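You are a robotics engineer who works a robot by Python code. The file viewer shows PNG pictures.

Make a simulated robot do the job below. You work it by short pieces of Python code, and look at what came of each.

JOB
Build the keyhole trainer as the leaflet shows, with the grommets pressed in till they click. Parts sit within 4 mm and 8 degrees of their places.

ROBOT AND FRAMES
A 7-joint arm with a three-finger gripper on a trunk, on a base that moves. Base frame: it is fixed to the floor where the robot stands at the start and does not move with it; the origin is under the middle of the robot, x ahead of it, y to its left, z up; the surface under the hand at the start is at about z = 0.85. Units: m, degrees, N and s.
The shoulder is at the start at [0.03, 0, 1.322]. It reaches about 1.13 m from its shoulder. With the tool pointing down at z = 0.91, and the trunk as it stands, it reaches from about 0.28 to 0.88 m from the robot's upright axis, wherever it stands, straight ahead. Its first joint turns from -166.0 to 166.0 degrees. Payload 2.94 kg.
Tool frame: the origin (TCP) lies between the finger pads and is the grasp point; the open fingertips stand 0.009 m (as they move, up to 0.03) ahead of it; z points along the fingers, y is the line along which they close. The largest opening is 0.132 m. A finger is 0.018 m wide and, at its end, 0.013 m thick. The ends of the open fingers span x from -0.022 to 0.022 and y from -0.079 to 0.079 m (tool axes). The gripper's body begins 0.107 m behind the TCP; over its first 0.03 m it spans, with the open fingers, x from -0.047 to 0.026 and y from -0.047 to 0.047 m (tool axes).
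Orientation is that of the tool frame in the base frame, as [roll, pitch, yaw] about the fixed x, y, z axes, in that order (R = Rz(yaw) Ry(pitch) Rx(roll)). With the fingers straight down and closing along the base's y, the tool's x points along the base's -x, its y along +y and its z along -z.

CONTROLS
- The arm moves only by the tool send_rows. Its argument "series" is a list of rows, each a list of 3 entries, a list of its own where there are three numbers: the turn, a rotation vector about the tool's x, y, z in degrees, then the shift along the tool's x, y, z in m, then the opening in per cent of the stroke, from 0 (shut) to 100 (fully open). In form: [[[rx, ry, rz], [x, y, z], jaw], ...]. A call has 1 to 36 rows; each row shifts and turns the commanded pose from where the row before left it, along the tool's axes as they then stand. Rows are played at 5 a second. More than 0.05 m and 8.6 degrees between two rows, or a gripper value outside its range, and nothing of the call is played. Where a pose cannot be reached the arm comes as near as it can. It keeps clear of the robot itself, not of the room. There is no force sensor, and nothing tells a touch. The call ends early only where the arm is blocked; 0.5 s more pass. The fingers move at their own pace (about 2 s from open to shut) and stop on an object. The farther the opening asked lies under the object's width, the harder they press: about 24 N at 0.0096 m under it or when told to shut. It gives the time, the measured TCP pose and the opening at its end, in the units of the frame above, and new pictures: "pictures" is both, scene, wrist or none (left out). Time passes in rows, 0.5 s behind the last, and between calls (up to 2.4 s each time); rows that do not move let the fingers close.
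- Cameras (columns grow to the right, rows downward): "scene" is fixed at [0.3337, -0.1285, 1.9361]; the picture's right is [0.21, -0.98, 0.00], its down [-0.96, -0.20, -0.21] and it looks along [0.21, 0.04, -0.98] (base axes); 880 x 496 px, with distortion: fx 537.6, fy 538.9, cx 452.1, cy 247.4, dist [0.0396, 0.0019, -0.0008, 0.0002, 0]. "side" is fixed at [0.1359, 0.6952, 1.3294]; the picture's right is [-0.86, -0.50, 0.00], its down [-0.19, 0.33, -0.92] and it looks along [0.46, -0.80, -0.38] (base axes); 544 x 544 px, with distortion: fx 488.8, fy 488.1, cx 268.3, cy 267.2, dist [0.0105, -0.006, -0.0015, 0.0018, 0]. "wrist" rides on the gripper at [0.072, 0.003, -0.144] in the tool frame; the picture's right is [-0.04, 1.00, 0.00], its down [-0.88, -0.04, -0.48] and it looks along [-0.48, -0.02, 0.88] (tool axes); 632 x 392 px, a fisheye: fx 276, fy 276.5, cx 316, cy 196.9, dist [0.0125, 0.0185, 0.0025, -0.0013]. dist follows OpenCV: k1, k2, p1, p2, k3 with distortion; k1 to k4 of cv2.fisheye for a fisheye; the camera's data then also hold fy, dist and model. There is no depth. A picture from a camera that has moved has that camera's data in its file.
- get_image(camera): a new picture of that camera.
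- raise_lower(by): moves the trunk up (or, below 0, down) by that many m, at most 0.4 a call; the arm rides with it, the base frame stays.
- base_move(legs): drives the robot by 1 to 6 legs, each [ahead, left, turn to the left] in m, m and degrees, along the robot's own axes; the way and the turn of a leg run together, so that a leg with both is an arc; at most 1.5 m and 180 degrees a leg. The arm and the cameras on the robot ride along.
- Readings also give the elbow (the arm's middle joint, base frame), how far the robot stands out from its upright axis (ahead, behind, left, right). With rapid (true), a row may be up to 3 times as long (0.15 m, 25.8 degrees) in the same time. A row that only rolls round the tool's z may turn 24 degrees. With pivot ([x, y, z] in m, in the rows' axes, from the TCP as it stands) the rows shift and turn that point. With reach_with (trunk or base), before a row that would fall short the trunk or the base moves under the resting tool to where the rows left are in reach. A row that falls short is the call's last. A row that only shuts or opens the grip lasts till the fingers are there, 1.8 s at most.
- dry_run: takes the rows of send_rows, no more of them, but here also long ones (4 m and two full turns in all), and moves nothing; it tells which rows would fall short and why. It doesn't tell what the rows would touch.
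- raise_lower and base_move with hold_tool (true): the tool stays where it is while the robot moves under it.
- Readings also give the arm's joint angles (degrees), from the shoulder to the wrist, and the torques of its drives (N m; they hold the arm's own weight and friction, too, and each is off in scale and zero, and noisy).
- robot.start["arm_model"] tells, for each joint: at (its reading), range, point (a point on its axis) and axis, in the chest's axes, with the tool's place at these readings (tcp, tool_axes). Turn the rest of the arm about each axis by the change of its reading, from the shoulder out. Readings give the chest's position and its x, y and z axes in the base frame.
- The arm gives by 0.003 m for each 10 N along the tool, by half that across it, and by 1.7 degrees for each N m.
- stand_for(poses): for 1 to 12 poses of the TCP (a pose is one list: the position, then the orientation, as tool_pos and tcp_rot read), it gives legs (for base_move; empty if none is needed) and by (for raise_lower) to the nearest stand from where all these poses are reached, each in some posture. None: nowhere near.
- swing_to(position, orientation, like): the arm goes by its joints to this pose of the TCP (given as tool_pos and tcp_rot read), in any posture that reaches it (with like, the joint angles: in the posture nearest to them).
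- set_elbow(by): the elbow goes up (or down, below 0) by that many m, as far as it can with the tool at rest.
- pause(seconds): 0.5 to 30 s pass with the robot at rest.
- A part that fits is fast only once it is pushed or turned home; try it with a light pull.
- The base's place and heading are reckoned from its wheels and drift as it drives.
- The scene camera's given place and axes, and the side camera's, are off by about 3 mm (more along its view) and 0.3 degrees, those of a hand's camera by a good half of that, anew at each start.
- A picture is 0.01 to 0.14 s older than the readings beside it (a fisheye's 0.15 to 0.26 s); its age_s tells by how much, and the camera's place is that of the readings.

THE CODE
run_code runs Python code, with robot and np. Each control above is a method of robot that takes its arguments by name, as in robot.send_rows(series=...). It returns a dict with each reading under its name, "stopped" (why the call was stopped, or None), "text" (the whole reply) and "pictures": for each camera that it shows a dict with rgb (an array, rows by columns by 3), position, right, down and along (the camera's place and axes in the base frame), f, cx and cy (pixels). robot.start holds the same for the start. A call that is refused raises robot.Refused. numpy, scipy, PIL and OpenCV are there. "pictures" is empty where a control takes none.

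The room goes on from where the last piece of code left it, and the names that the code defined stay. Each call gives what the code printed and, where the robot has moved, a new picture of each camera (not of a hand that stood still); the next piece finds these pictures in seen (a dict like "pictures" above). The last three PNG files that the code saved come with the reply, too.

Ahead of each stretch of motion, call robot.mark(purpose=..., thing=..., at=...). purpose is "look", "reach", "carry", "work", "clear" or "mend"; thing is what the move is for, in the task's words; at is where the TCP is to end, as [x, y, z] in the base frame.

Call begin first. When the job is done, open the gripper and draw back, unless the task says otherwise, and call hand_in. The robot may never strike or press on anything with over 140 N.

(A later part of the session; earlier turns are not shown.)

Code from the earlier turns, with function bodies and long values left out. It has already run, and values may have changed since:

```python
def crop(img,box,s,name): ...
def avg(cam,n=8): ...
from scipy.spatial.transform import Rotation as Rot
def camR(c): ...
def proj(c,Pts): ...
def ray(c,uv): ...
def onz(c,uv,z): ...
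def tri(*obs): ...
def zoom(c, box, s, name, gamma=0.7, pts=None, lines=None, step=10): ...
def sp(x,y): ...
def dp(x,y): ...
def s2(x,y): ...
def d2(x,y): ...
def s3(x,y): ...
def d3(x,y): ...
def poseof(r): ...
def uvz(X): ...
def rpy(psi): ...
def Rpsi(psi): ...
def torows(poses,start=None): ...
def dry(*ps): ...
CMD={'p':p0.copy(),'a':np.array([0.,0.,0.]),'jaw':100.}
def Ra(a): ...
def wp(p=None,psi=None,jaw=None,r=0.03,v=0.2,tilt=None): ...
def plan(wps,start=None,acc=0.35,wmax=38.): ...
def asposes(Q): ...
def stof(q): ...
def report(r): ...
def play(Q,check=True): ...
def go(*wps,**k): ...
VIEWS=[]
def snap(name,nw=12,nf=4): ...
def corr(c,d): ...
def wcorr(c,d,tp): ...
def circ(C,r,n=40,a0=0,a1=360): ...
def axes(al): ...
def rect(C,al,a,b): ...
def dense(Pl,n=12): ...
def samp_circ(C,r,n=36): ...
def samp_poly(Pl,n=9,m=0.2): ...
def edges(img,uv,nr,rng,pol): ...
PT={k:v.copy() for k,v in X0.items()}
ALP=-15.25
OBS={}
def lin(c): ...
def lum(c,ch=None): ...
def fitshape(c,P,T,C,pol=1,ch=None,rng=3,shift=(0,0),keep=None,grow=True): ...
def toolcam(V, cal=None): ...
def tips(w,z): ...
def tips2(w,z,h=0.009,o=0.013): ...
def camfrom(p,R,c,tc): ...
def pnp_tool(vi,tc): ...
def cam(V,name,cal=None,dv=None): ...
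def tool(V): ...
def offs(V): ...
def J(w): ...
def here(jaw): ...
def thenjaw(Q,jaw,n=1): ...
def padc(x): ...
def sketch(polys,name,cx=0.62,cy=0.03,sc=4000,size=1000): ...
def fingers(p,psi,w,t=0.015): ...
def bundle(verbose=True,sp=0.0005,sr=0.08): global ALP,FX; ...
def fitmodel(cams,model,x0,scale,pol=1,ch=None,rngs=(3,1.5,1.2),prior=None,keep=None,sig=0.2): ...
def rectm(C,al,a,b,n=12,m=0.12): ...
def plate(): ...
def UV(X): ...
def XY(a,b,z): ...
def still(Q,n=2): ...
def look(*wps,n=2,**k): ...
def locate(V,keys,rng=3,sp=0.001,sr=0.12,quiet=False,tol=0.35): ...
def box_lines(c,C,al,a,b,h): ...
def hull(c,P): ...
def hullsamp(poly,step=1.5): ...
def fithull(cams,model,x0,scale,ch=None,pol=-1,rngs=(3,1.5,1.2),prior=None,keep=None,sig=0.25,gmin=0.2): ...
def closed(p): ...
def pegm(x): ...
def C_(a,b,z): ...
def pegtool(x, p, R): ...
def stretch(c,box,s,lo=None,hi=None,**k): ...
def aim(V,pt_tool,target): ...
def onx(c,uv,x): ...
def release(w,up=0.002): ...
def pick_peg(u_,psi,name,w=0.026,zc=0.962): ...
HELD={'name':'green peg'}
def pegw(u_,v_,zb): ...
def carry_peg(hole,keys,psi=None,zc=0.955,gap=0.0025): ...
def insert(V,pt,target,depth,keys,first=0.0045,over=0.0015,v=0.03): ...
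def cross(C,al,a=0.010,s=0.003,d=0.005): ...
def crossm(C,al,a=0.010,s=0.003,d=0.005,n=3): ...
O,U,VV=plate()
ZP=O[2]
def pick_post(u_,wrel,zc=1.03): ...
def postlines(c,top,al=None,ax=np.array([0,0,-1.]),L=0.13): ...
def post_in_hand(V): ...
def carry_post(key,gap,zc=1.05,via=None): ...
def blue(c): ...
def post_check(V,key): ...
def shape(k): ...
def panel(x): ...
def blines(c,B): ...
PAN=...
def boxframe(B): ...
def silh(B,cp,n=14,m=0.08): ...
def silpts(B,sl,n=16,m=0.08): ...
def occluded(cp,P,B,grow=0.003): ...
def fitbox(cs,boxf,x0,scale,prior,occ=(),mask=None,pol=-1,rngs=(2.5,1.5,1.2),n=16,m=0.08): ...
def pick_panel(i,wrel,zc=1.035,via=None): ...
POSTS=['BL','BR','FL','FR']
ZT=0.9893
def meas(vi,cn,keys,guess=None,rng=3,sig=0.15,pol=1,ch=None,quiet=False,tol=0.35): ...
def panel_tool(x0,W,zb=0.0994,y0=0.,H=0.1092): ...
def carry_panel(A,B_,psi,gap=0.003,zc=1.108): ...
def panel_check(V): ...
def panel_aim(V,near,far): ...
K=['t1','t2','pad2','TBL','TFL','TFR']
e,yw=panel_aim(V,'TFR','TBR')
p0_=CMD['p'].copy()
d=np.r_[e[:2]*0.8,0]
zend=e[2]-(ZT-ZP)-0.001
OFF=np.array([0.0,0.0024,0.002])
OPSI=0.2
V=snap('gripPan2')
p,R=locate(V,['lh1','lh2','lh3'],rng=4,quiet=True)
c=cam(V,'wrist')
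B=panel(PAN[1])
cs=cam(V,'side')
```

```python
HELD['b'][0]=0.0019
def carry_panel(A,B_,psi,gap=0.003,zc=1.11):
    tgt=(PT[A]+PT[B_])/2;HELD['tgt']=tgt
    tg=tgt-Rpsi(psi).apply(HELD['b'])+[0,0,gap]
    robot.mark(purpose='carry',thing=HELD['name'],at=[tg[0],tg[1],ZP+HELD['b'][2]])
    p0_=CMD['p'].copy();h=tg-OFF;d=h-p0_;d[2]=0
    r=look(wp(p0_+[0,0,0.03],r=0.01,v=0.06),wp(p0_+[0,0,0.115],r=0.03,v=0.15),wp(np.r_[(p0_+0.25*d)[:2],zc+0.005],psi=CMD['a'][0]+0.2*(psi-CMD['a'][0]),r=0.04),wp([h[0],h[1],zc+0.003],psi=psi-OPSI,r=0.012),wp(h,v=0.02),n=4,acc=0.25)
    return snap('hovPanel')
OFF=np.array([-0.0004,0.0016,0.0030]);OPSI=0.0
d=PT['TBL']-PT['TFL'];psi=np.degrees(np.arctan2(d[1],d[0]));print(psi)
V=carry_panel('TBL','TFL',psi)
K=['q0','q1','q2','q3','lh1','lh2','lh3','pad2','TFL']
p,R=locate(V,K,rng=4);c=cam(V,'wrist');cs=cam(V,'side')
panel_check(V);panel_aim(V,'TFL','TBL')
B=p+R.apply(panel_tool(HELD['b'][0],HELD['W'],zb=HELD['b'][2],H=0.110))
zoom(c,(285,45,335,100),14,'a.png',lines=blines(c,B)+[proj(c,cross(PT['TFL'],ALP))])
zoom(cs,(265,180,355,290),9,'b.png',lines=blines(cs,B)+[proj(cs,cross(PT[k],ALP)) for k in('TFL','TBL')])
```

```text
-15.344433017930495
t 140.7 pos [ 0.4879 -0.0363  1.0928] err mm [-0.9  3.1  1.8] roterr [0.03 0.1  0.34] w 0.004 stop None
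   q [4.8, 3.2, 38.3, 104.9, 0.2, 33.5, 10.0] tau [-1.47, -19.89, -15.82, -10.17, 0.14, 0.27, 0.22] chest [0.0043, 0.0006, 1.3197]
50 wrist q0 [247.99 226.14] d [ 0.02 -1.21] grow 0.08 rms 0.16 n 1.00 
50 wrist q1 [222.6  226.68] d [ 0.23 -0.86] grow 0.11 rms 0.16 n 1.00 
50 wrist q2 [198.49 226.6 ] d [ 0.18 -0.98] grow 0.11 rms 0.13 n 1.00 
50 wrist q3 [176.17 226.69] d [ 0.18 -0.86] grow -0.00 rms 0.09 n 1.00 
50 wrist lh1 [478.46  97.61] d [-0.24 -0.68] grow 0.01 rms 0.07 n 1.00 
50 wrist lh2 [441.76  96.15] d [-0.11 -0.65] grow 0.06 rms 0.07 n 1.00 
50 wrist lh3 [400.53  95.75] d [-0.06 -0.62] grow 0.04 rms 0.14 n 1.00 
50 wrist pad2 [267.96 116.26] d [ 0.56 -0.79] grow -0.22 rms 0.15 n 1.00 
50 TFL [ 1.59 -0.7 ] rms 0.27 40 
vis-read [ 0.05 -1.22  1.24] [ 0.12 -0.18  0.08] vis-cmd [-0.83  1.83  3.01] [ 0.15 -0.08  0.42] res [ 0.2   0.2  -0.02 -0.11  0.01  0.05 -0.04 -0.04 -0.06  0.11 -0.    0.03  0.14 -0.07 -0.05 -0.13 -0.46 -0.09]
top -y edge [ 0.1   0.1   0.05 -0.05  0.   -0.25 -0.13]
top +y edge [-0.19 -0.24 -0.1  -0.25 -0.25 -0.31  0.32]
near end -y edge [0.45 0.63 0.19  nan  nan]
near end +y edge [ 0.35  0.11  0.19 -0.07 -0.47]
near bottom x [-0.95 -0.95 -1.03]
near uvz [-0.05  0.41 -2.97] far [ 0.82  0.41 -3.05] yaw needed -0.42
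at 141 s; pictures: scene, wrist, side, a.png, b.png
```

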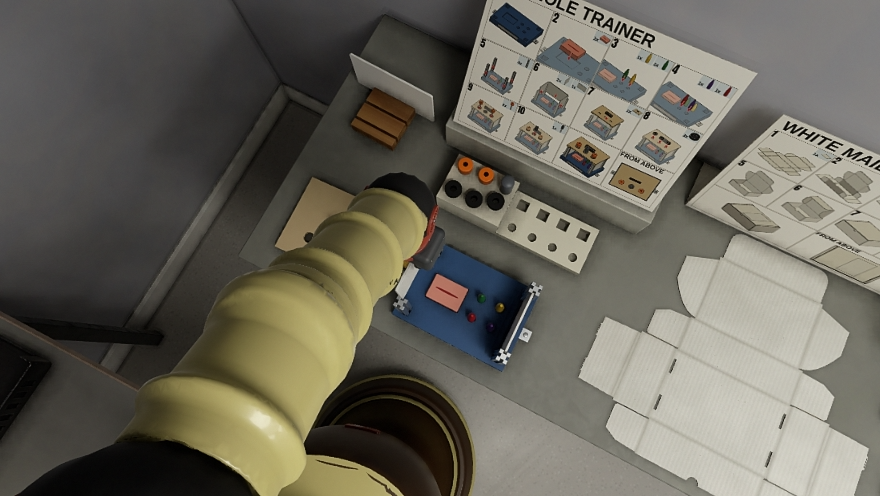

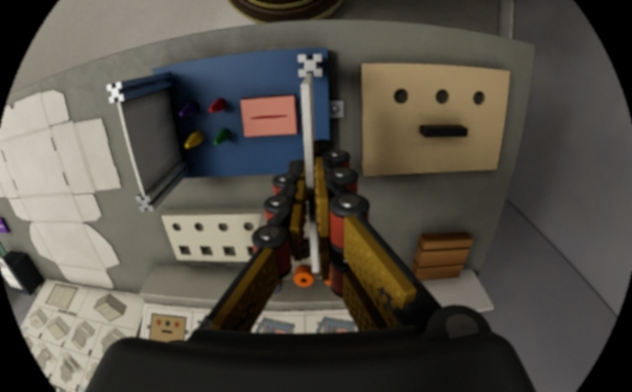

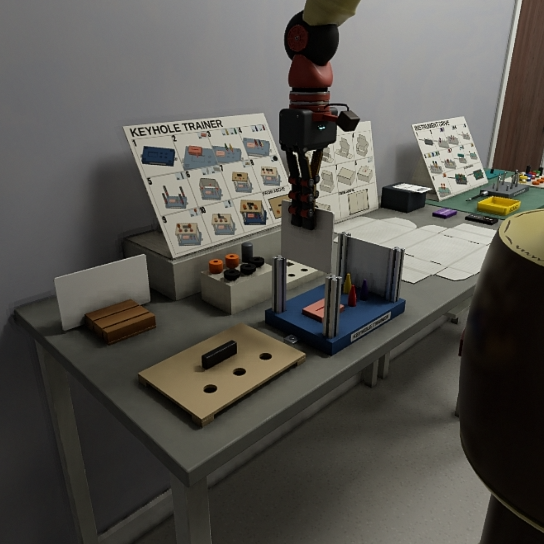

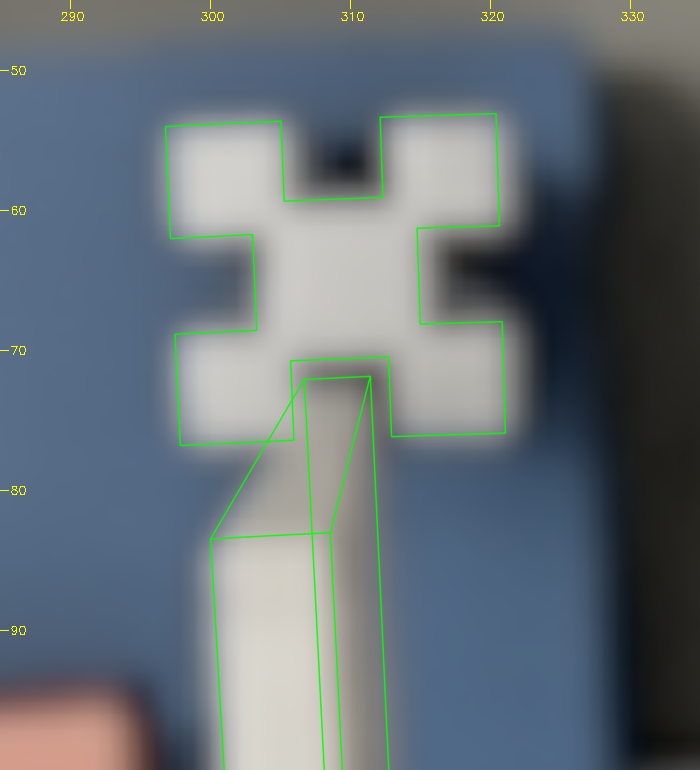

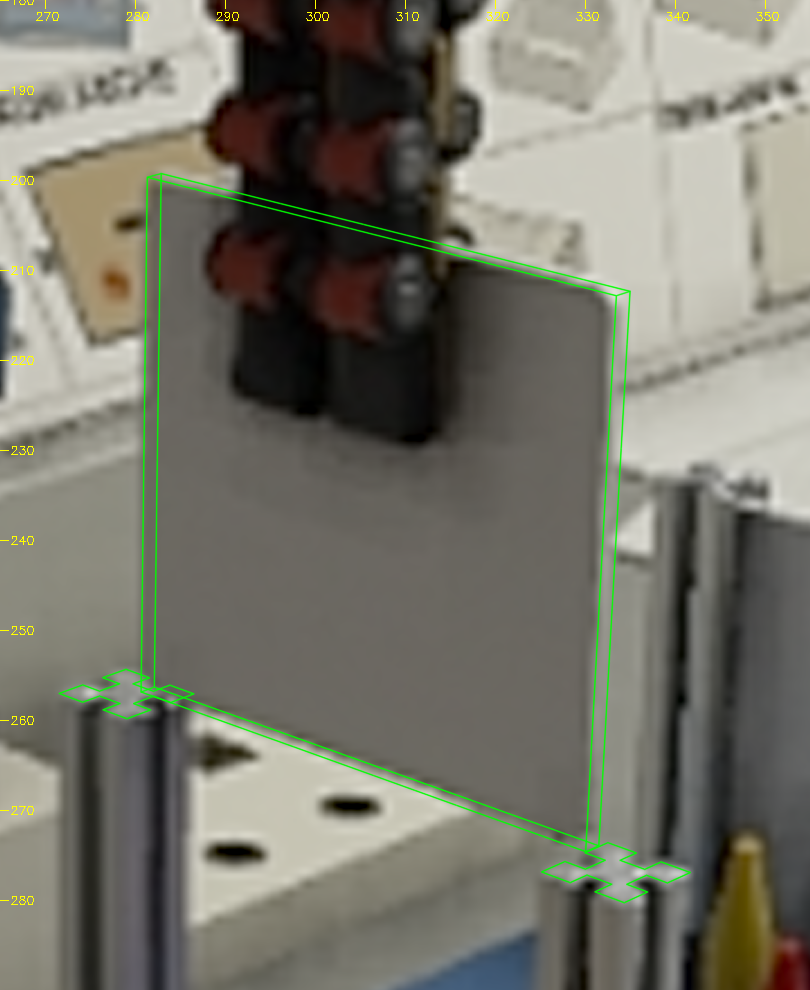

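```python
HELD['b'][0]=0.0016;PT['TFL']=XY(-0.0999,-0.0649,ZT)
for k in [k for k in OBS if k[0]==50]: del OBS[k]
locate(V,K,rng=2,quiet=True)
e,yw=panel_aim(V,'TFL','TBL');p0_=CMD['p'].copy()
robot.mark(purpose='carry',thing='side panel',at=(p0_+e+OFF-[0,0,ZT-ZP]).tolist())
look(wp(p0_+e+[0,0,0.002],psi=CMD['a'][0]+yw,v=0.01,r=0.0005),wp(p0_+e-[0,0,0.004],v=0.015),n=1)
V=snap('panel start');p,R=locate(V,K,rng=3,quiet=True);panel_aim(V,'TFL','TBL');c=cam(V,'wrist');cs=cam(V,'side')
B=p+R.apply(panel_tool(HELD['b'][0],HELD['W'],zb=HELD['b'][2],H=0.110))
zoom(c,(285,45,335,100),12,'a.png',lines=blines(c,B)+[proj(c,cross(PT['TFL'],ALP))])
zoom(cs,(265,180,355,290),8,'b.png',lines=blines(cs,B))
```

```text
vis-read [ 0.26 -0.95  1.24] [ 0.07 -0.13  0.07] vis-cmd [-0.62  2.1   3.01] [ 0.1  -0.03  0.41] res [ 0.19  0.22 -0.04 -0.1   0.01  0.04 -0.02 -0.05 -0.03  0.1  -0.02  0.02  0.1  -0.08 -0.16 -0.13 -0.24 -0.04]
near uvz [-0.2   0.09 -3.01] far [ 1.    0.09 -3.01] yaw needed -0.59
t 141.8 pos [ 0.4885 -0.0377  1.0869] err mm [-0.3  2.1  2.9] roterr [0.05 0.19 0.13] w 0.004 stop None
   q [4.9, 3.8, 38.7, 104.6, 0.1, 32.8, 10.9] tau [-1.32, -19.48, -15.85, -9.44, 0.26, 0.21, 0.32] chest [0.0044, 0.0006, 1.3197]
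51 wrist q0 [249.57 229.83] d [ 0.09 -0.16] grow 0.08 rms 0.11 n 0.75 BAD
vis-read [-0.06 -0.82 -0.52] [ 0.03 -0.08  0.03] vis-cmd [-0.32  1.24  2.36] [0.08 0.12 0.16] res [ 0.13  0.03 -0.01  0.01  0.   -0.02 -0.    0.11 -0.04  0.01  0.   -0.06 -0.04 -0.05 -0.12 -0.1 ]
near uvz [-0.58 -0.28  4.51] far [-1.08 -0.28  4.79] yaw needed 0.25
at 142 s; pictures: scene, wrist, side, a.png, b.png
```

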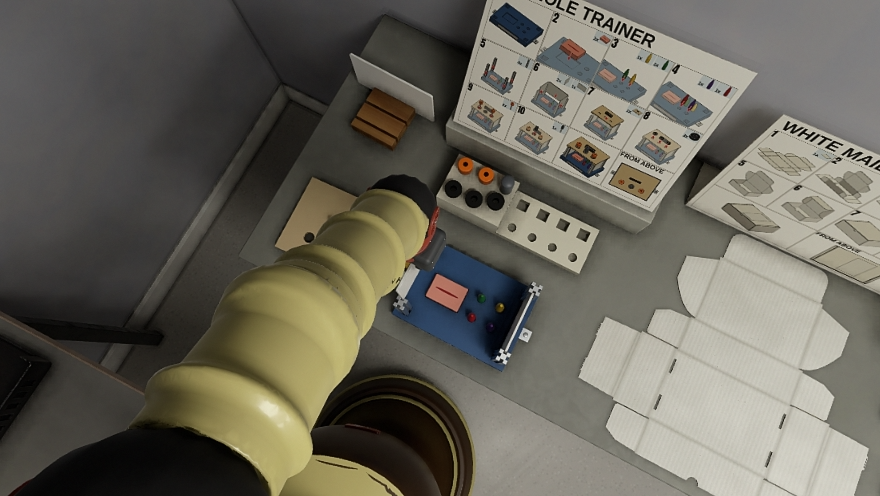

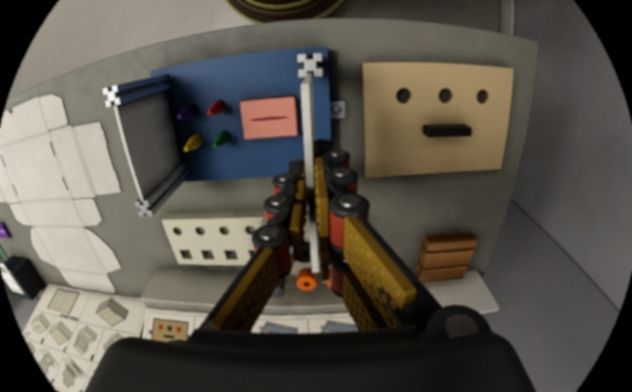

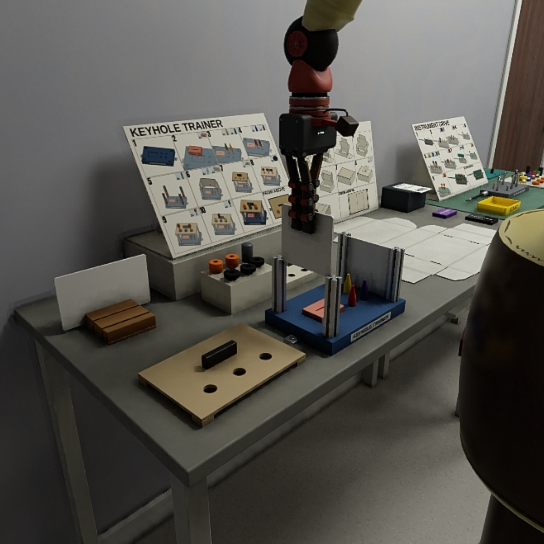

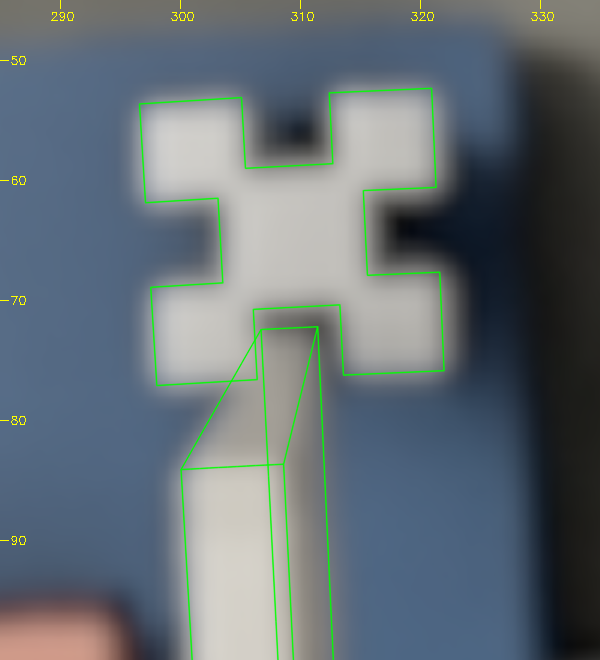

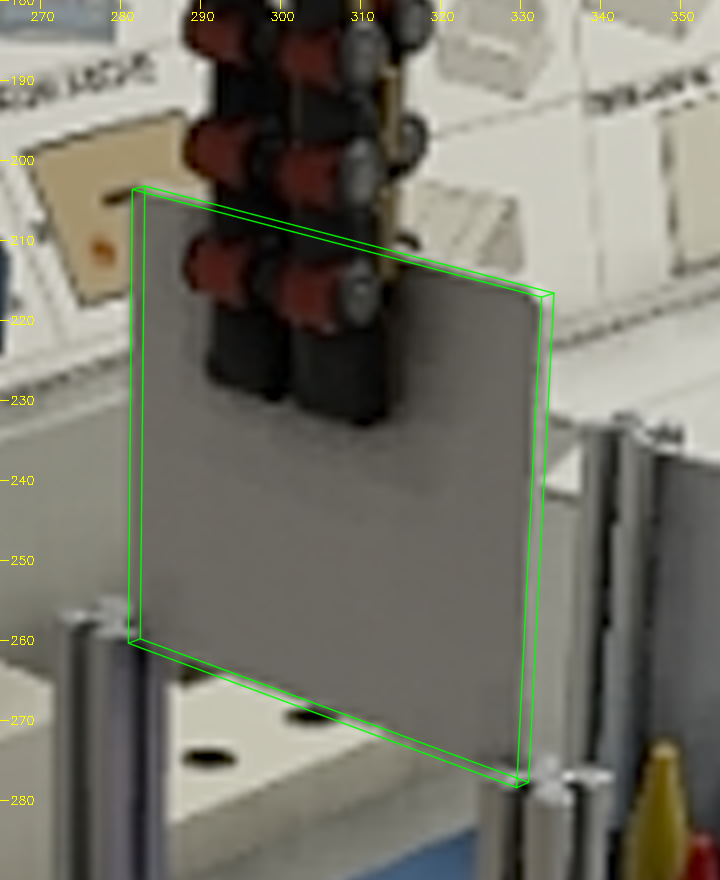

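```python
def slide_panel(V,near,far,K,gain=0.55):
    e,yw=panel_aim(V,near,far);p0_=CMD['p'].copy();d=np.r_[e[:2]*gain,0]
    robot.mark(purpose='work',thing=HELD['name'],at=(p0_+e+OFF-[0,0,ZT-ZP]).tolist())
    zend=e[2]-(ZT-ZP)-0.001
    look(wp(p0_+d+[0,0,-0.006],psi=CMD['a'][0]+yw*gain,v=0.03,r=0.003),wp(p0_+d+[0,0,zend+0.01],v=0.08,r=0.003),wp(p0_+d+[0,0,zend],v=0.025),n=1)
    V=snap('panel in');p,R=locate(V,K,rng=3,quiet=True,tol=0.4);e,_=panel_aim(V,near,far)
    return V,e[2]>ZT-ZP-0.002
V,ok=slide_panel(V,'TFL','TBL',['q1','q2','q3','lh1','lh2','lh3','pad2','TFL']);print(ok)
c=cam(V,'wrist');p,R=tool(V);B=p+R.apply(panel_tool(HELD['b'][0],HELD['W'],zb=HELD['b'][2],H=0.110))
zoom(c,(260,20,360,130),6,'c.png',lines=blines(c,B)+[proj(c,cross(PT['TFL'],ALP))])
if ok:
    OFF=np.array([0.0004,0.0026,0.0028]);OPSI=0.1
    r=pick_panel(2,0.018)
    V=snap('gripPan3');p,R=locate(V,['lh1','lh2','lh3'],rng=4,quiet=True);print(UV(p)*1000)
    c=cam(V,'wrist');PAN[2][3]=0.1875
    B=panel(PAN[2]);print(R.inv().apply(B-p)*1000)
    HELD['b']=np.array([R.inv().apply(B.mean(0)-p)[0],0.0001,p[2]-0.8546]);HELD['W']=0.1875;print(HELD['b'])
    panel_check(V)
    B=p+R.apply(panel_tool(HELD['b'][0],HELD['W'],zb=HELD['b'][2],H=0.110))
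    zoom(c,(280,0,330,60),12,'a.png',step=5,lines=blines(c,B))
    cs=cam(V,'side');zoom(cs,(45,245,165,345),8,'b.png',lines=blines(cs,B))
```

```text
near uvz [-0.58 -0.28  4.51] far [-1.08 -0.28  4.79] yaw needed 0.25
t 143.9 pos [ 0.4883 -0.0387  0.9777] err mm [-0.4  0.6  3.3] roterr [ 0.05  0.19 -0.01] w 0.004 stop None
   q [4.8, 14.2, 44.8, 99.9, 0.1, 21.0, 11.0] tau [-0.64, -22.09, -15.05, -7.81, 0.42, 0.4, 0.14] chest [0.0056, 0.0012, 1.3208]
52 TFL [-1.75 -0.41] rms 0.48 40 BAD
vis-read [0.53 0.89 0.79] [-0.01 -0.08  0.04] vis-cmd [0.1  1.47 4.04] [0.04 0.11 0.04] res [ 0.06  0.07 -0.    0.02  0.   -0.01 -0.    0.12  0.01 -0.02 -0.02 -0.09 -0.03 -0.12]
near uvz [  0.13  -0.49 112.42] far [ -0.35  -0.49 112.67] yaw needed 0.24
True
t 145.2 pos [ 0.4884 -0.0378  0.9787] err mm [-0.3  1.5  2.3] roterr [-0.01  0.32 -0.01] w 0.0179 stop None
   q [4.8, 14.0, 44.7, 99.9, 0.0, 21.3, 11.0] tau [-0.54, -22.21, -14.78, -7.55, 0.21, 0.42, 0.25] chest [0.0056, 0.0013, 1.3208]
t 150.8 pos [0.8588 0.1023 0.9541] err mm [0.9 4.1 1.9] roterr [-0.26  0.18  0.2 ] w 0.004 stop None
   q [-7.0, 71.8, 11.1, 33.8, -0.2, 63.1, -65.8] tau [-0.91, -42.62, -21.64, -14.02, 0.32, 0.31, 0.27] chest [0.0097, 0.0013, 1.3207]
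53 wrist lh2 [602.49 101.44] d [1.02 1.1 ] grow -0.05 rms 0.12 n 0.72 BAD
53 wrist lh3 [607.07  49.99] d [-0.75  1.89] grow -1.55 rms 0.36 n 0.42 BAD
vis-read [ 0.24 -0.59 -0.8 ] [-0.03 -0.07  0.04] vis-cmd [1.1 3.5 1.1] [-0.29  0.11  0.24] res [-0.02 -0.02]
[-333.1587  321.9335  953.2994]
[[-93.1938   3.297   96.7671]
 [ 94.3027   3.8484  97.7831]
 [-93.1823  -0.7025  96.8259]
 [ 94.3141  -0.1512  97.8418]
 [-92.5974   1.6946 -12.4195]
 [ 94.899    2.246  -11.4036]
 [-92.586   -2.3049 -12.3607]
 [ 94.9104  -1.7535 -11.3448]]
[0.0009 0.0001 0.0987]
top -y edge [0.27 0.18 0.23 0.14 0.15 0.49 0.06]
top +y edge [0.66 0.22 0.18 0.1  0.2  1.05 0.89]
near end -y edge [-0.09   nan   nan  0.68 -0.07]
near end +y edge [-0.05 -0.16 -0.37  0.07 -0.07]
near bottom x [-1.27  1.18  1.1 ]
at 151 s; pictures: scene, wrist, side, c.png, a.png, b.png
```

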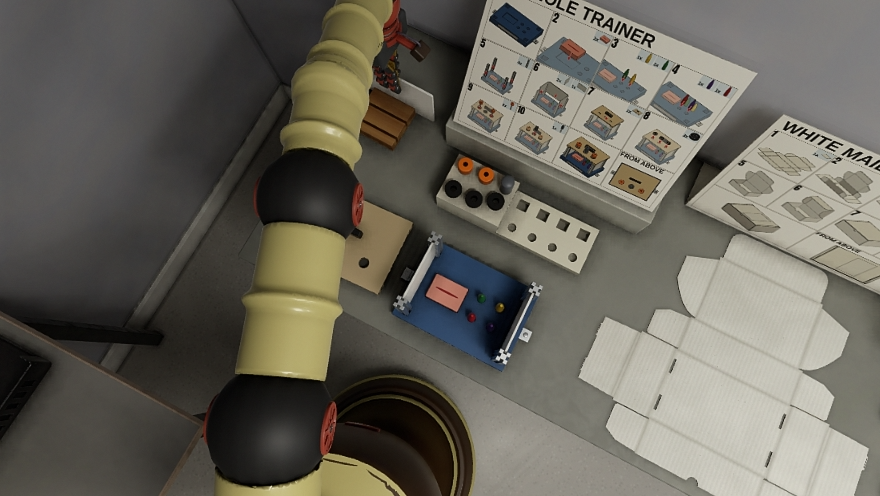

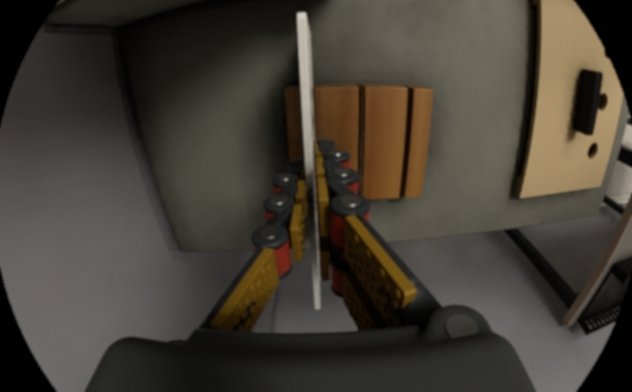

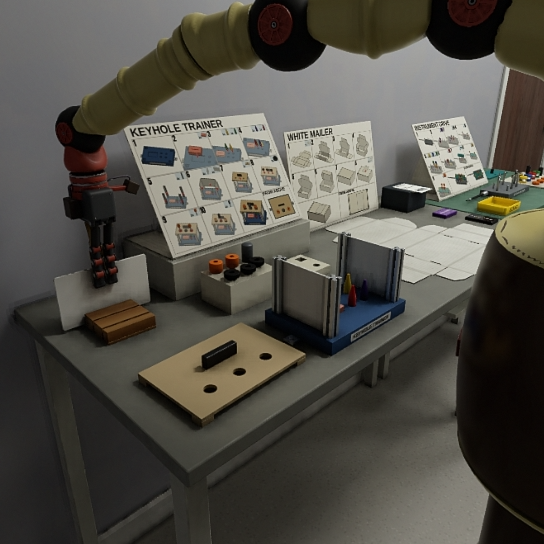

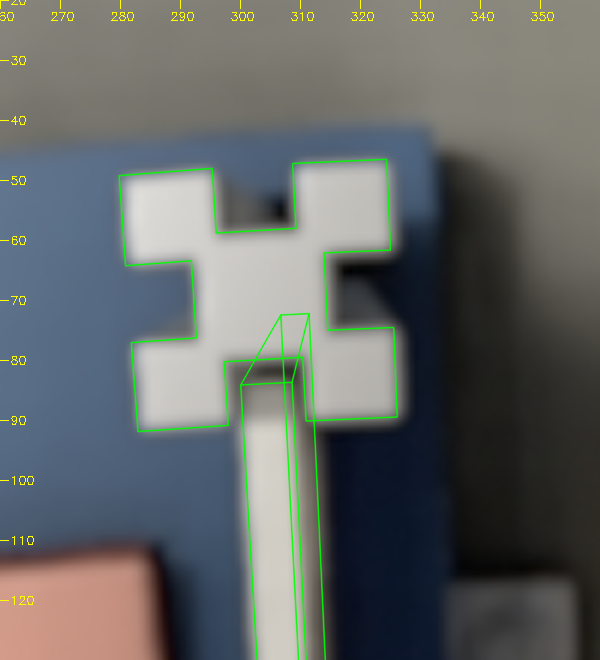

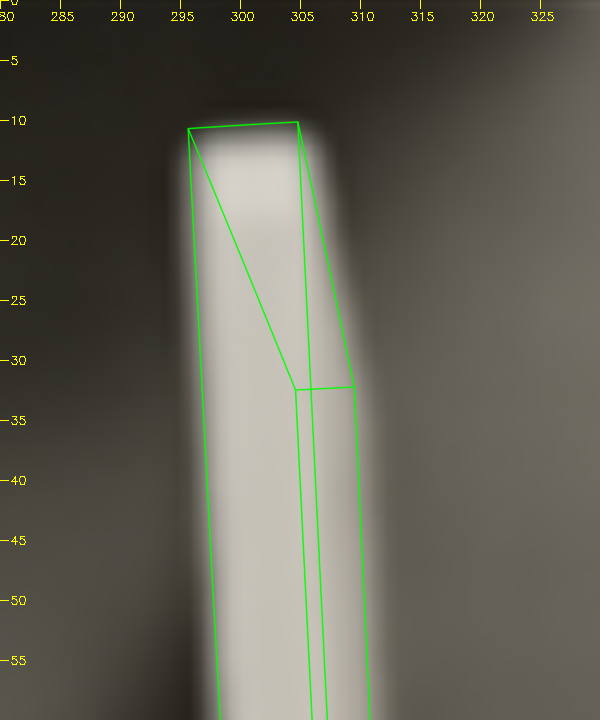

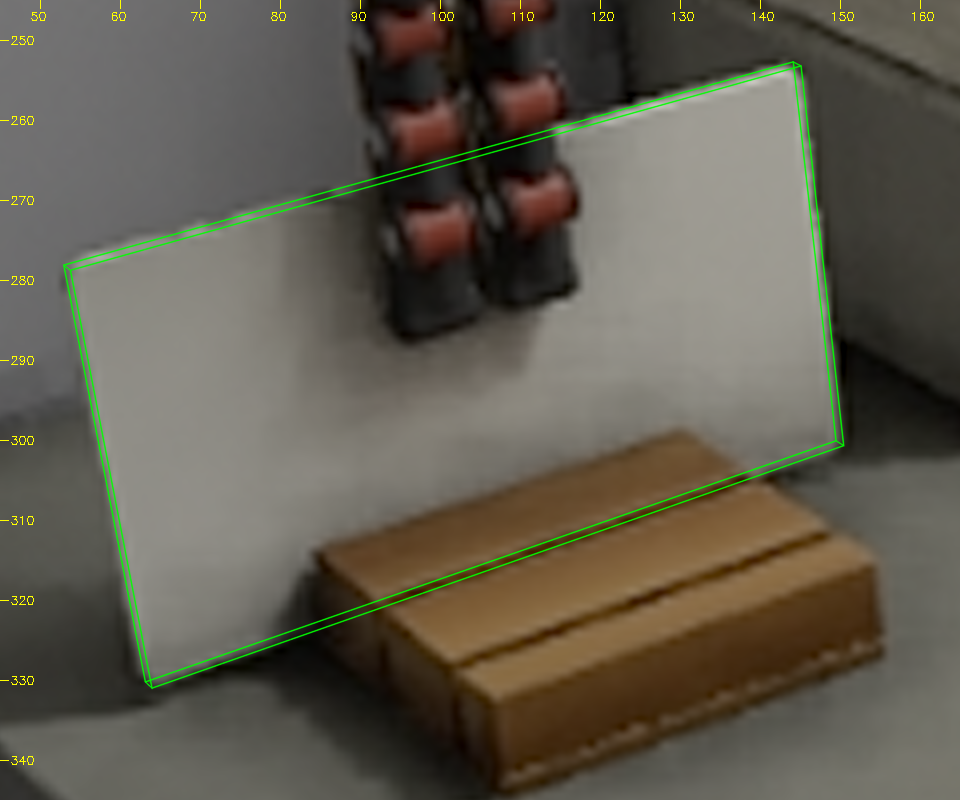

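```python
def post_tops(V,show=True):
    lin(V['scene']);cs=cam(V,'scene');out={}
    for k in POSTS:
        x,inf=fitmodel([cs],lambda x,j:crossm(np.r_[x[:2],ZT],x[2],0.00975,0.00335,0.005,n=2),np.r_[PT['T'+k][:2],ALP],[.001,.001,1],pol=-1,rngs=(1.0,0.8))
        out[k]=np.r_[x[:2],ZT];print(k,np.round(UV(out[k])*1000,2),round(x[2]-ALP,2),round(inf['rms'],2),inf['n'])
    return out
t45=post_tops(VIEWS[45]);t53=post_tops(V)
p,R=tool(V);up_in=R.inv().apply([0,0,-1.]);print(up_in)
pitch=np.degrees(np.arctan2(up_in[0],up_in[2]));HELD['Rin']=Rot.from_euler('y',pitch,degrees=True)
HELD['b']=np.array([0.0005,0.0001,0.0987])
for k in('BL','BR'): PT['T'+k]=PT['T'+k]+(t53[k]-t45[k])*0.7
d=PT['TBL']-PT['TBR'];psi=np.degrees(np.arctan2(d[1],d[0]));print(psi,np.linalg.norm(d))
OFF=np.array([-0.0004,0.0016,0.0030]);OPSI=0.0
Rw=Rpsi(psi)*HELD['Rin'].inv()
tl=(Rw*Rpsi(psi).inv()).as_rotvec(degrees=True)[:2]-np.array([0.1,0.12]);print(tl)
tgt=(PT['TBL']+PT['TBR'])/2;tg=tgt-Rw.apply(HELD['b'])+[0,0,0.003]
robot.mark(purpose='carry',thing='back panel',at=[tg[0],tg[1],ZP+HELD['b'][2]])
p0_=CMD['p'].copy();h=tg-OFF;zc=1.11
mid=C_(-0.27,0.235,zc)
r=look(wp(p0_+[0,0,0.03],r=0.01,v=0.06),wp(p0_+[-0.004,0,0.10],r=0.03,v=0.15),wp(mid,r=0.05),wp([h[0],h[1],zc+0.003],psi=psi-OPSI,tilt=tl,r=0.012),wp(h,v=0.02),n=4,acc=0.25)
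V=snap('hovBack')
K=['q0','q1','q2','q3','t1','t2','pad2','TFL','TFR','TBR']
p,R=locate(V,K,rng=4);c=cam(V,'wrist');cs=cam(V,'side')
def panel_world(V):
    p,R=tool(V);B=panel_tool(0,HELD['W'],zb=0,H=0.110);return p+R.apply(HELD['b']+HELD['Rin'].apply(B))
def panel_aim(V,near,far):
    p,R=tool(V);out=[]
    for s_,k,k2 in((1,near,far),(-1,far,near)):
        e=p+R.apply(HELD['b']+HELD['Rin'].apply([s_*HELD['W']/2,0,0]));d=PT[k2]-PT[k];d/=np.linalg.norm(d)
        out.append(PT[k]+d*(np.linalg.norm(PT[k2]-PT[k])-HELD['W'])/2-e)
    ey=R.apply([0,1,0]);yaw=np.degrees((out[0]-out[1])@ey/HELD['W'])*np.sign(np.cross(R.apply([1,0,0]),ey)[2])
    print('near uvz',np.round([out[0]@U*1e3,out[0]@VV*1e3,out[0][2]*1e3],2),'far',np.round([out[1]@U*1e3,out[1]@VV*1e3,out[1][2]*1e3],2),'yaw needed',round(yaw,2))
    return (out[0]+out[1])/2,yaw
panel_check(V);panel_aim(V,'TBR','TBL');B=panel_world(V)
zoom(c,(280,0,335,60),14,'a.png',step=5,lines=blines(c,B)+[proj(c,cross(PT['TBR'],ALP))])
zoom(cs,(265,175,360,275),10,'b.png',lines=blines(cs,B)+[proj(cs,cross(PT[k],ALP)) for k in('TBR','TBL')])
```

```text
BL [-99.88  65.39 989.3 ] 0.93 0.14 40
BR [100.17  64.58 989.3 ] 0.14 0.15 40
FL [-99.58 -64.9  989.3 ] -0.18 0.17 40
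FR [100.39 -65.31 989.3 ] -0.53 0.14 40
BL [-99.71  65.35 989.3 ] 0.95 0.14 40
BR [100.22  65.24 989.3 ] 0.56 0.15 40
FL [-99.58 -64.85 989.3 ] -0.1 0.17 38
FR [100.4  -65.31 989.3 ] -0.61 0.14 40
[-0.0054 -0.0004  1.    ]
74.41755753746419 0.20001232915528847
[-0.399  -0.0366]
t 156.7 pos [ 0.5232 -0.1509  1.0908] err mm [-0.1  0.6  2.8] roterr [-0.23  0.01 -0.12] w 0.004 stop None
   q [16.9, 10.6, 34.9, 98.0, -0.7, 36.2, -90.7] tau [-1.59, -24.26, -16.89, -10.56, 0.05, 0.32, 0.28] chest [0.0059, 0.0001, 1.321]
54 wrist q0 [228.74 111.03] d [-0.46 -0.83] grow 0.15 rms 0.08 n 1.00 
54 wrist q1 [224.86  78.47] d [-0.34 -0.72] grow 0.21 rms 0.08 n 1.00 
54 wrist q2 [221.39  45.09] d [-0.38 -0.79] grow 0.11 rms 0.13 n 1.00 
54 wrist q3 [218.68  11.89] d [-0.24 -0.81] grow 0.15 rms 0.09 n 1.00 
54 wrist t1 [195.16 224.91] d [-0.57 -0.7 ] grow 0.11 rms 0.07 n 1.00 
54 wrist t2 [186.79 195.91] d [-0.5  -0.58] grow 0.15 rms 0.10 n 1.00 
54 wrist pad2 [365.02 147.36] d [-0.32 -0.38] grow -0.12 rms 0.14 n 0.85 
54 TFL [-0.67 -0.67] rms 0.45 38 BAD
54 TFR [-0.04  0.28] rms 0.21 40 
54 TBR [ 0.07 -0.09] rms 0.32 26 
vis-read [-0.16 -0.12  0.12] [0.23 0.03 0.17] vis-cmd [-0.26  0.46  2.92] [-0.    0.04  0.05] res [ 0.04  0.15 -0.03  0.02  0.07  0.04 -0.    0.    0.02  0.02 -0.02 -0.08 -0.14  0.    0.08 -0.1  -0.08 -0.2 ]
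top -y edge [0.09 0.14 0.19 0.14 0.15  nan  nan]
top +y edge [0.   0.14 0.18 0.05 0.   0.99 1.02]
near end -y edge [-0.14   nan   nan  0.14 -0.67]
near end +y edge [ 0.05 -0.27   nan   nan   nan]
near bottom x [1.35 1.6   nan]
near uvz [-1.19 -0.71 -3.05] far [-1.19 -0.54 -2.8 ] yaw needed -0.05
at 157 s; pictures: scene, wrist, side, a.png, b.png
```

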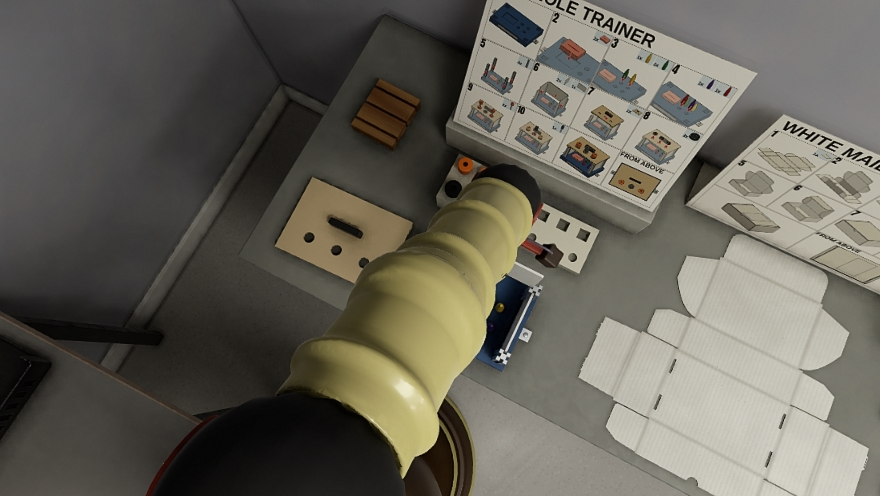

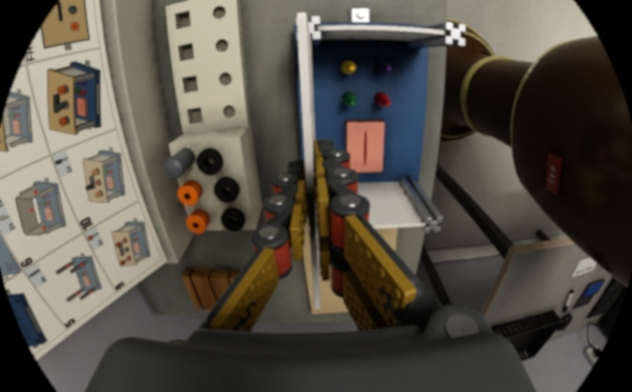

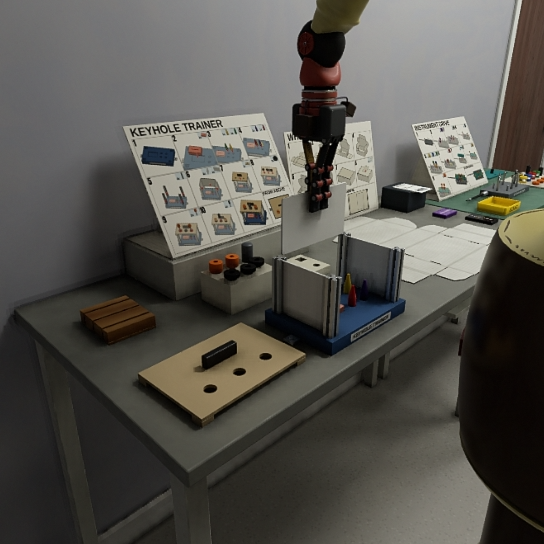

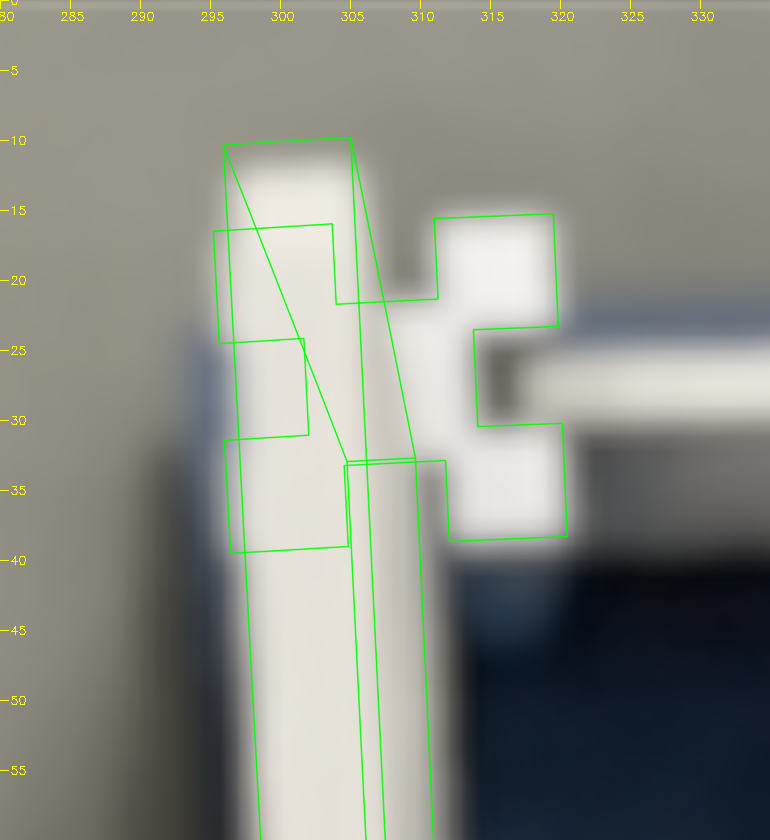

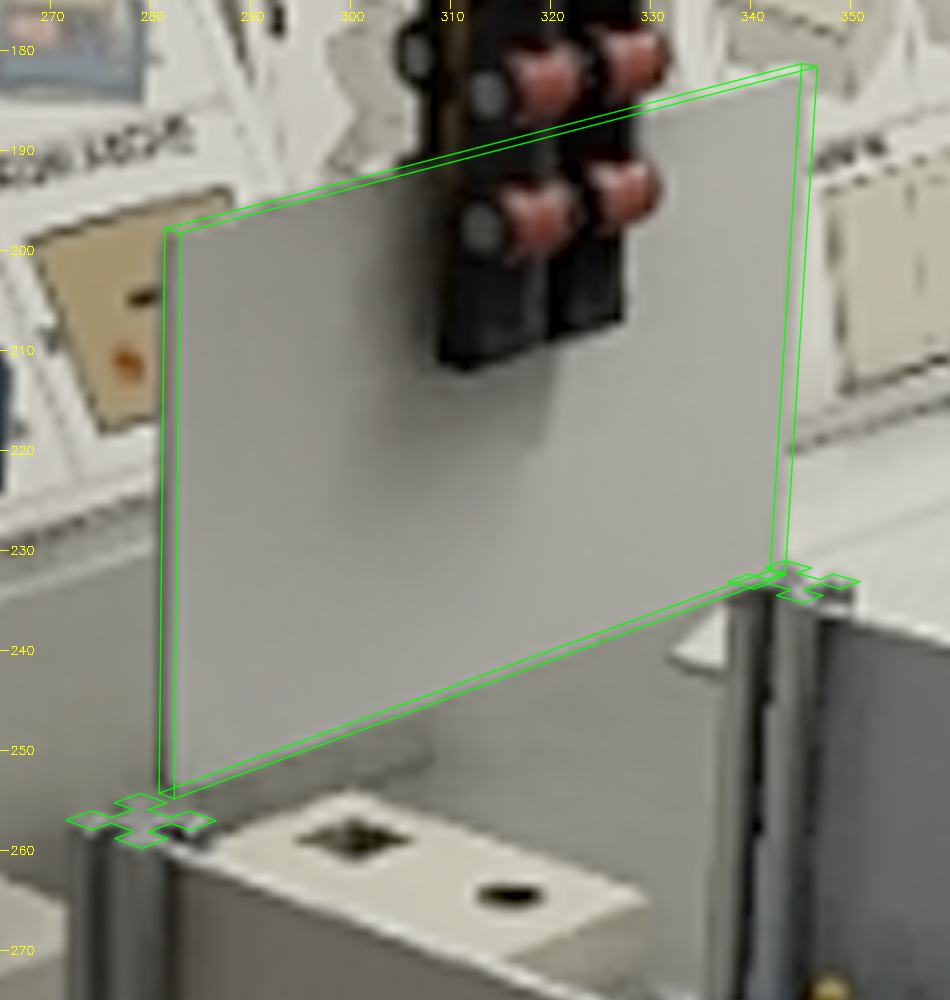

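```python
HELD['b'][0]=0.0002
e,yw=panel_aim(V,'TBR','TBL');p0_=CMD['p'].copy()
TYP=np.array([-0.0003,0.0015,0])
def hyst(V,k=0.6):
    o=offs(V)[0];d=k*(TYP-o);d[2]=0;return d
e=e-hyst(V);print(e*1000)
robot.mark(purpose='carry',thing='back panel',at=(p0_+e+OFF-[0,0,ZT-ZP]).tolist())
look(wp(p0_+e+[0,0,0.002],v=0.01,r=0.0005),wp(p0_+e-[0,0,0.004],v=0.015),n=1)
V=snap('panel start');p,R=locate(V,K,rng=3,quiet=True);panel_aim(V,'TBR','TBL');c=cam(V,'wrist');cs=cam(V,'side');B=panel_world(V)
zoom(c,(280,0,335,60),12,'a.png',step=5,lines=blines(c,B)+[proj(c,cross(PT['TBR'],ALP))])
zoom(cs,(265,175,360,275),8,'b.png',lines=blines(cs,B))
```

```text
near uvz [-0.89 -0.71 -3.05] far [-0.89 -0.54 -2.8 ] yaw needed -0.05
[-0.3418  0.4049 -2.9218]
t 157.7 pos [ 0.5231 -0.1499  1.0844] err mm [0.1 1.2 3.3] roterr [-0.23  0.01 -0.12] w 0.004 stop None
   q [16.8, 11.2, 35.2, 97.8, -0.7, 35.4, -90.6] tau [-0.72, -23.92, -16.86, -10.55, 0.32, 0.18, 0.31] chest [0.0058, 0.0002, 1.321]
55 TFL [-0.44 -1.11] rms 0.44 38 BAD
vis-read [0.13 0.8  0.05] [0.18 0.   0.16] vis-cmd [0.27 1.97 3.38] [-0.05  0.01  0.04] res [-0.    0.06 -0.01  0.06  0.06 -0.03  0.01  0.01  0.    0.03  0.03 -0.02 -0.17  0.05  0.04 -0.13 -0.04 -0.07]
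near uvz [ 0.94 -0.43  3.36] far [ 0.94 -0.3   3.73] yaw needed -0.04
at 158 s; pictures: scene, wrist, side, a.png, b.png
```

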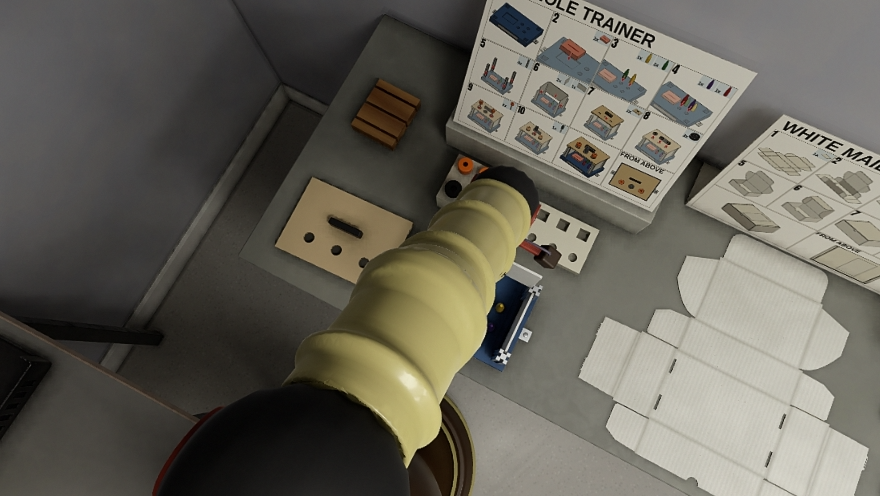

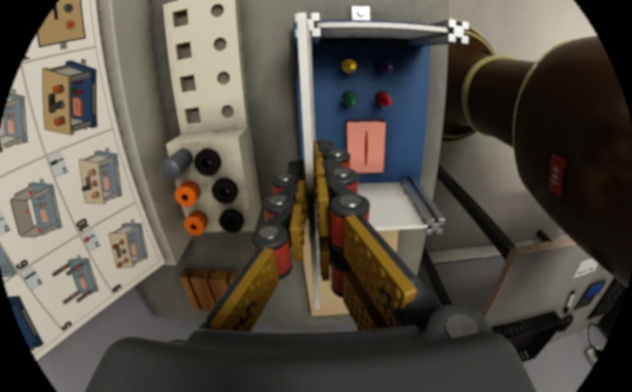

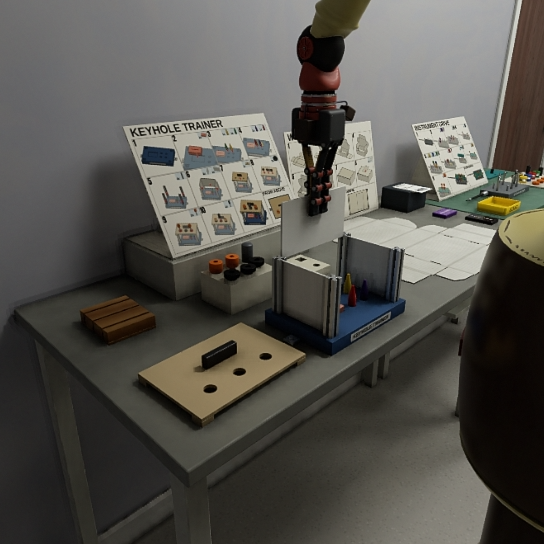

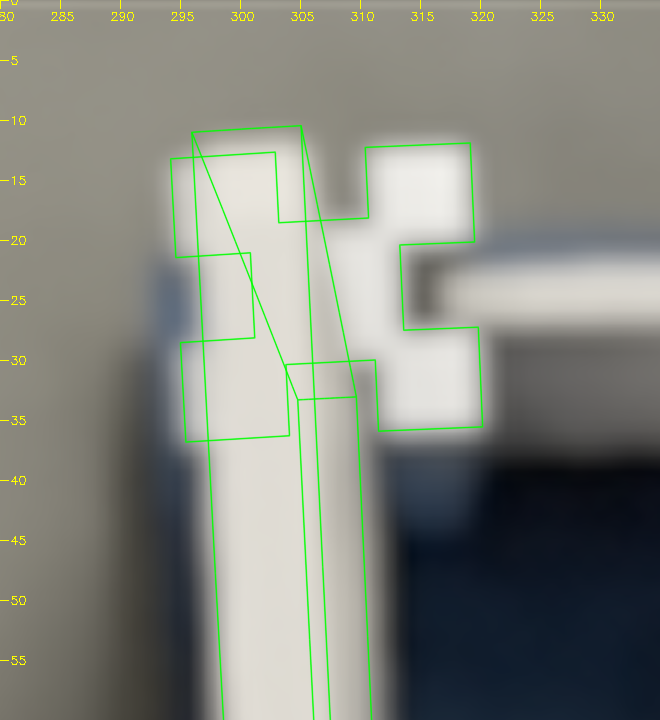

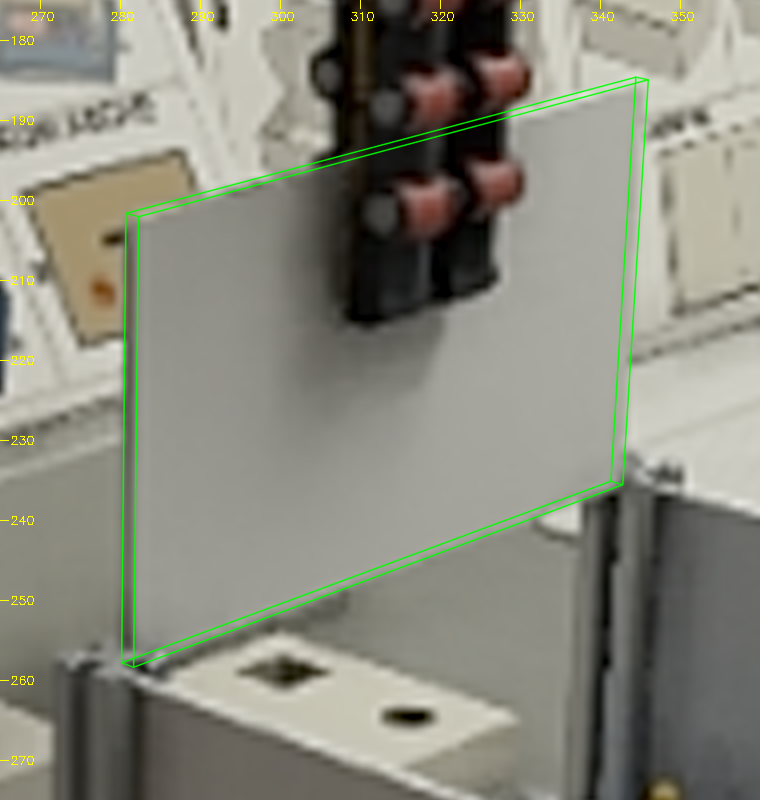

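```python
V,ok=slide_panel(V,'TBR','TBL',['q0','q1','t1','t2','pad2','TFR'],gain=0.45);print(ok)
def lidm(x): # u,v,ztop,yaw,W,D
    return rectm(XY(x[0],x[1],x[2]),x[3],x[4],x[5],n=16,m=0.05)
cs=[]
for vi,cn in((0,'scene'),(50,'wrist'),(51,'wrist'),(46,'wrist'),(0,'side')): lin(VIEWS[vi][cn]);cs.append(cam(VIEWS[vi],cn))
d=PT['lh3']-PT['lh1'];LY=np.degrees(np.arctan2(d[1],d[0]))+90;print(LY,LY-ALP)
LID,inf=fitmodel(cs,lambda x,j:lidm(x),[-0.2836,0.0138,PT['lh2'][2],LY,0.233,0.162],[.001,.001,.001,1,.001,.001],pol=-1,rngs=(2,1.2,1.2));print(LID,inf['rms'],inf['n'],inf['sd'])
LC=XY(*LID[:3]);lu,lv=axes(LID[3])
for k in('lh1','lh2','lh3','hanL','hanR'): print(k,np.round([(PT[k]-LC)@lu*1000,(PT[k]-LC)@lv*1000,(PT[k][2]-LC[2])*1000],2))
def obox(C,al,a,b,z0,z1):
    u,v=axes(al);return np.array([np.r_[(C+i*u*a/2+j*v*b/2)[:2],z] for z in(z0,z1) for j in(-1,1) for i in(-1,1)])
hb=lambda x:obox(LC+lu*x[0]+lv*x[1],LID[3],x[2],x[3],LID[2],LID[2]+x[4])
HAN,inf=fitbox(cs+[cam(VIEWS[45],'wrist')],hb,np.array([0,0.009,0.070,0.012,0.025]),[.001]*5,None,pol=1,n=8,m=0.2,rngs=(2,1.2,1.2));print(HAN*1000,inf['rms'],inf['n'])
c=cs[-1];zoom(c,(130,315,315,432),8,'a.png',gamma=0.5,lines=blines(c,hb(HAN))+[proj(c,dense(rect(LC,LID[3],LID[4],LID[5])))])
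c=cam(VIEWS[9],'wrist');zoom(c,(215,255,400,335),7,'b.png',gamma=0.5,lines=[proj(c,dense(rect(LC,LID[3],LID[4],LID[5])))])
```

```text
near uvz [ 0.94 -0.43  3.36] far [ 0.94 -0.3   3.73] yaw needed -0.04
t 159.8 pos [ 0.5239 -0.1497  0.9749] err mm [1.2 1.7 4.5] roterr [-0.14 -0.02 -0.1 ] w 0.004 stop None
   q [16.9, 20.9, 40.3, 93.5, -0.8, 24.8, -90.5] tau [-1.21, -24.02, -14.77, -8.14, -0.04, 0.16, 0.55] chest [0.006, -0.0, 1.3211]
56 TFR [-1.71  2.74] rms 0.44 38 BAD
vis-read [-0.46 -0.63  1.03] [ 0.01 -0.1   0.11] vis-cmd [0.75 1.1  5.54] [-0.13 -0.12  0.01] res [-0.01  0.02  0.02  0.   -0.01  0.06 -0.02 -0.01  0.05 -0.2 ]
near uvz [ -0.27  -1.14 111.8 ] far [ -0.27  -1.16 112.32] yaw needed 0.01
True
-13.230473195954588 2.2897131956158177
[ -0.2836   0.0125   0.8642 -13.189    0.2322   0.1615] 0.1845121749152065 316 [0.     0.     0.0001 0.0279 0.0001 0.0001]
lh1 [-62.04 -35.86  -0.32]
lh2 [  0.01 -35.9   -0.33]
lh3 [ 62.07 -35.95  -0.34]
hanL [-33.82  11.7   23.41]
hanR [34.12 11.16 23.03]
[-0.2189 11.2679 68.99   12.952  23.0887] 0.2473519561541534 271
at 160 s; pictures: scene, wrist, side, a.png, b.png
```

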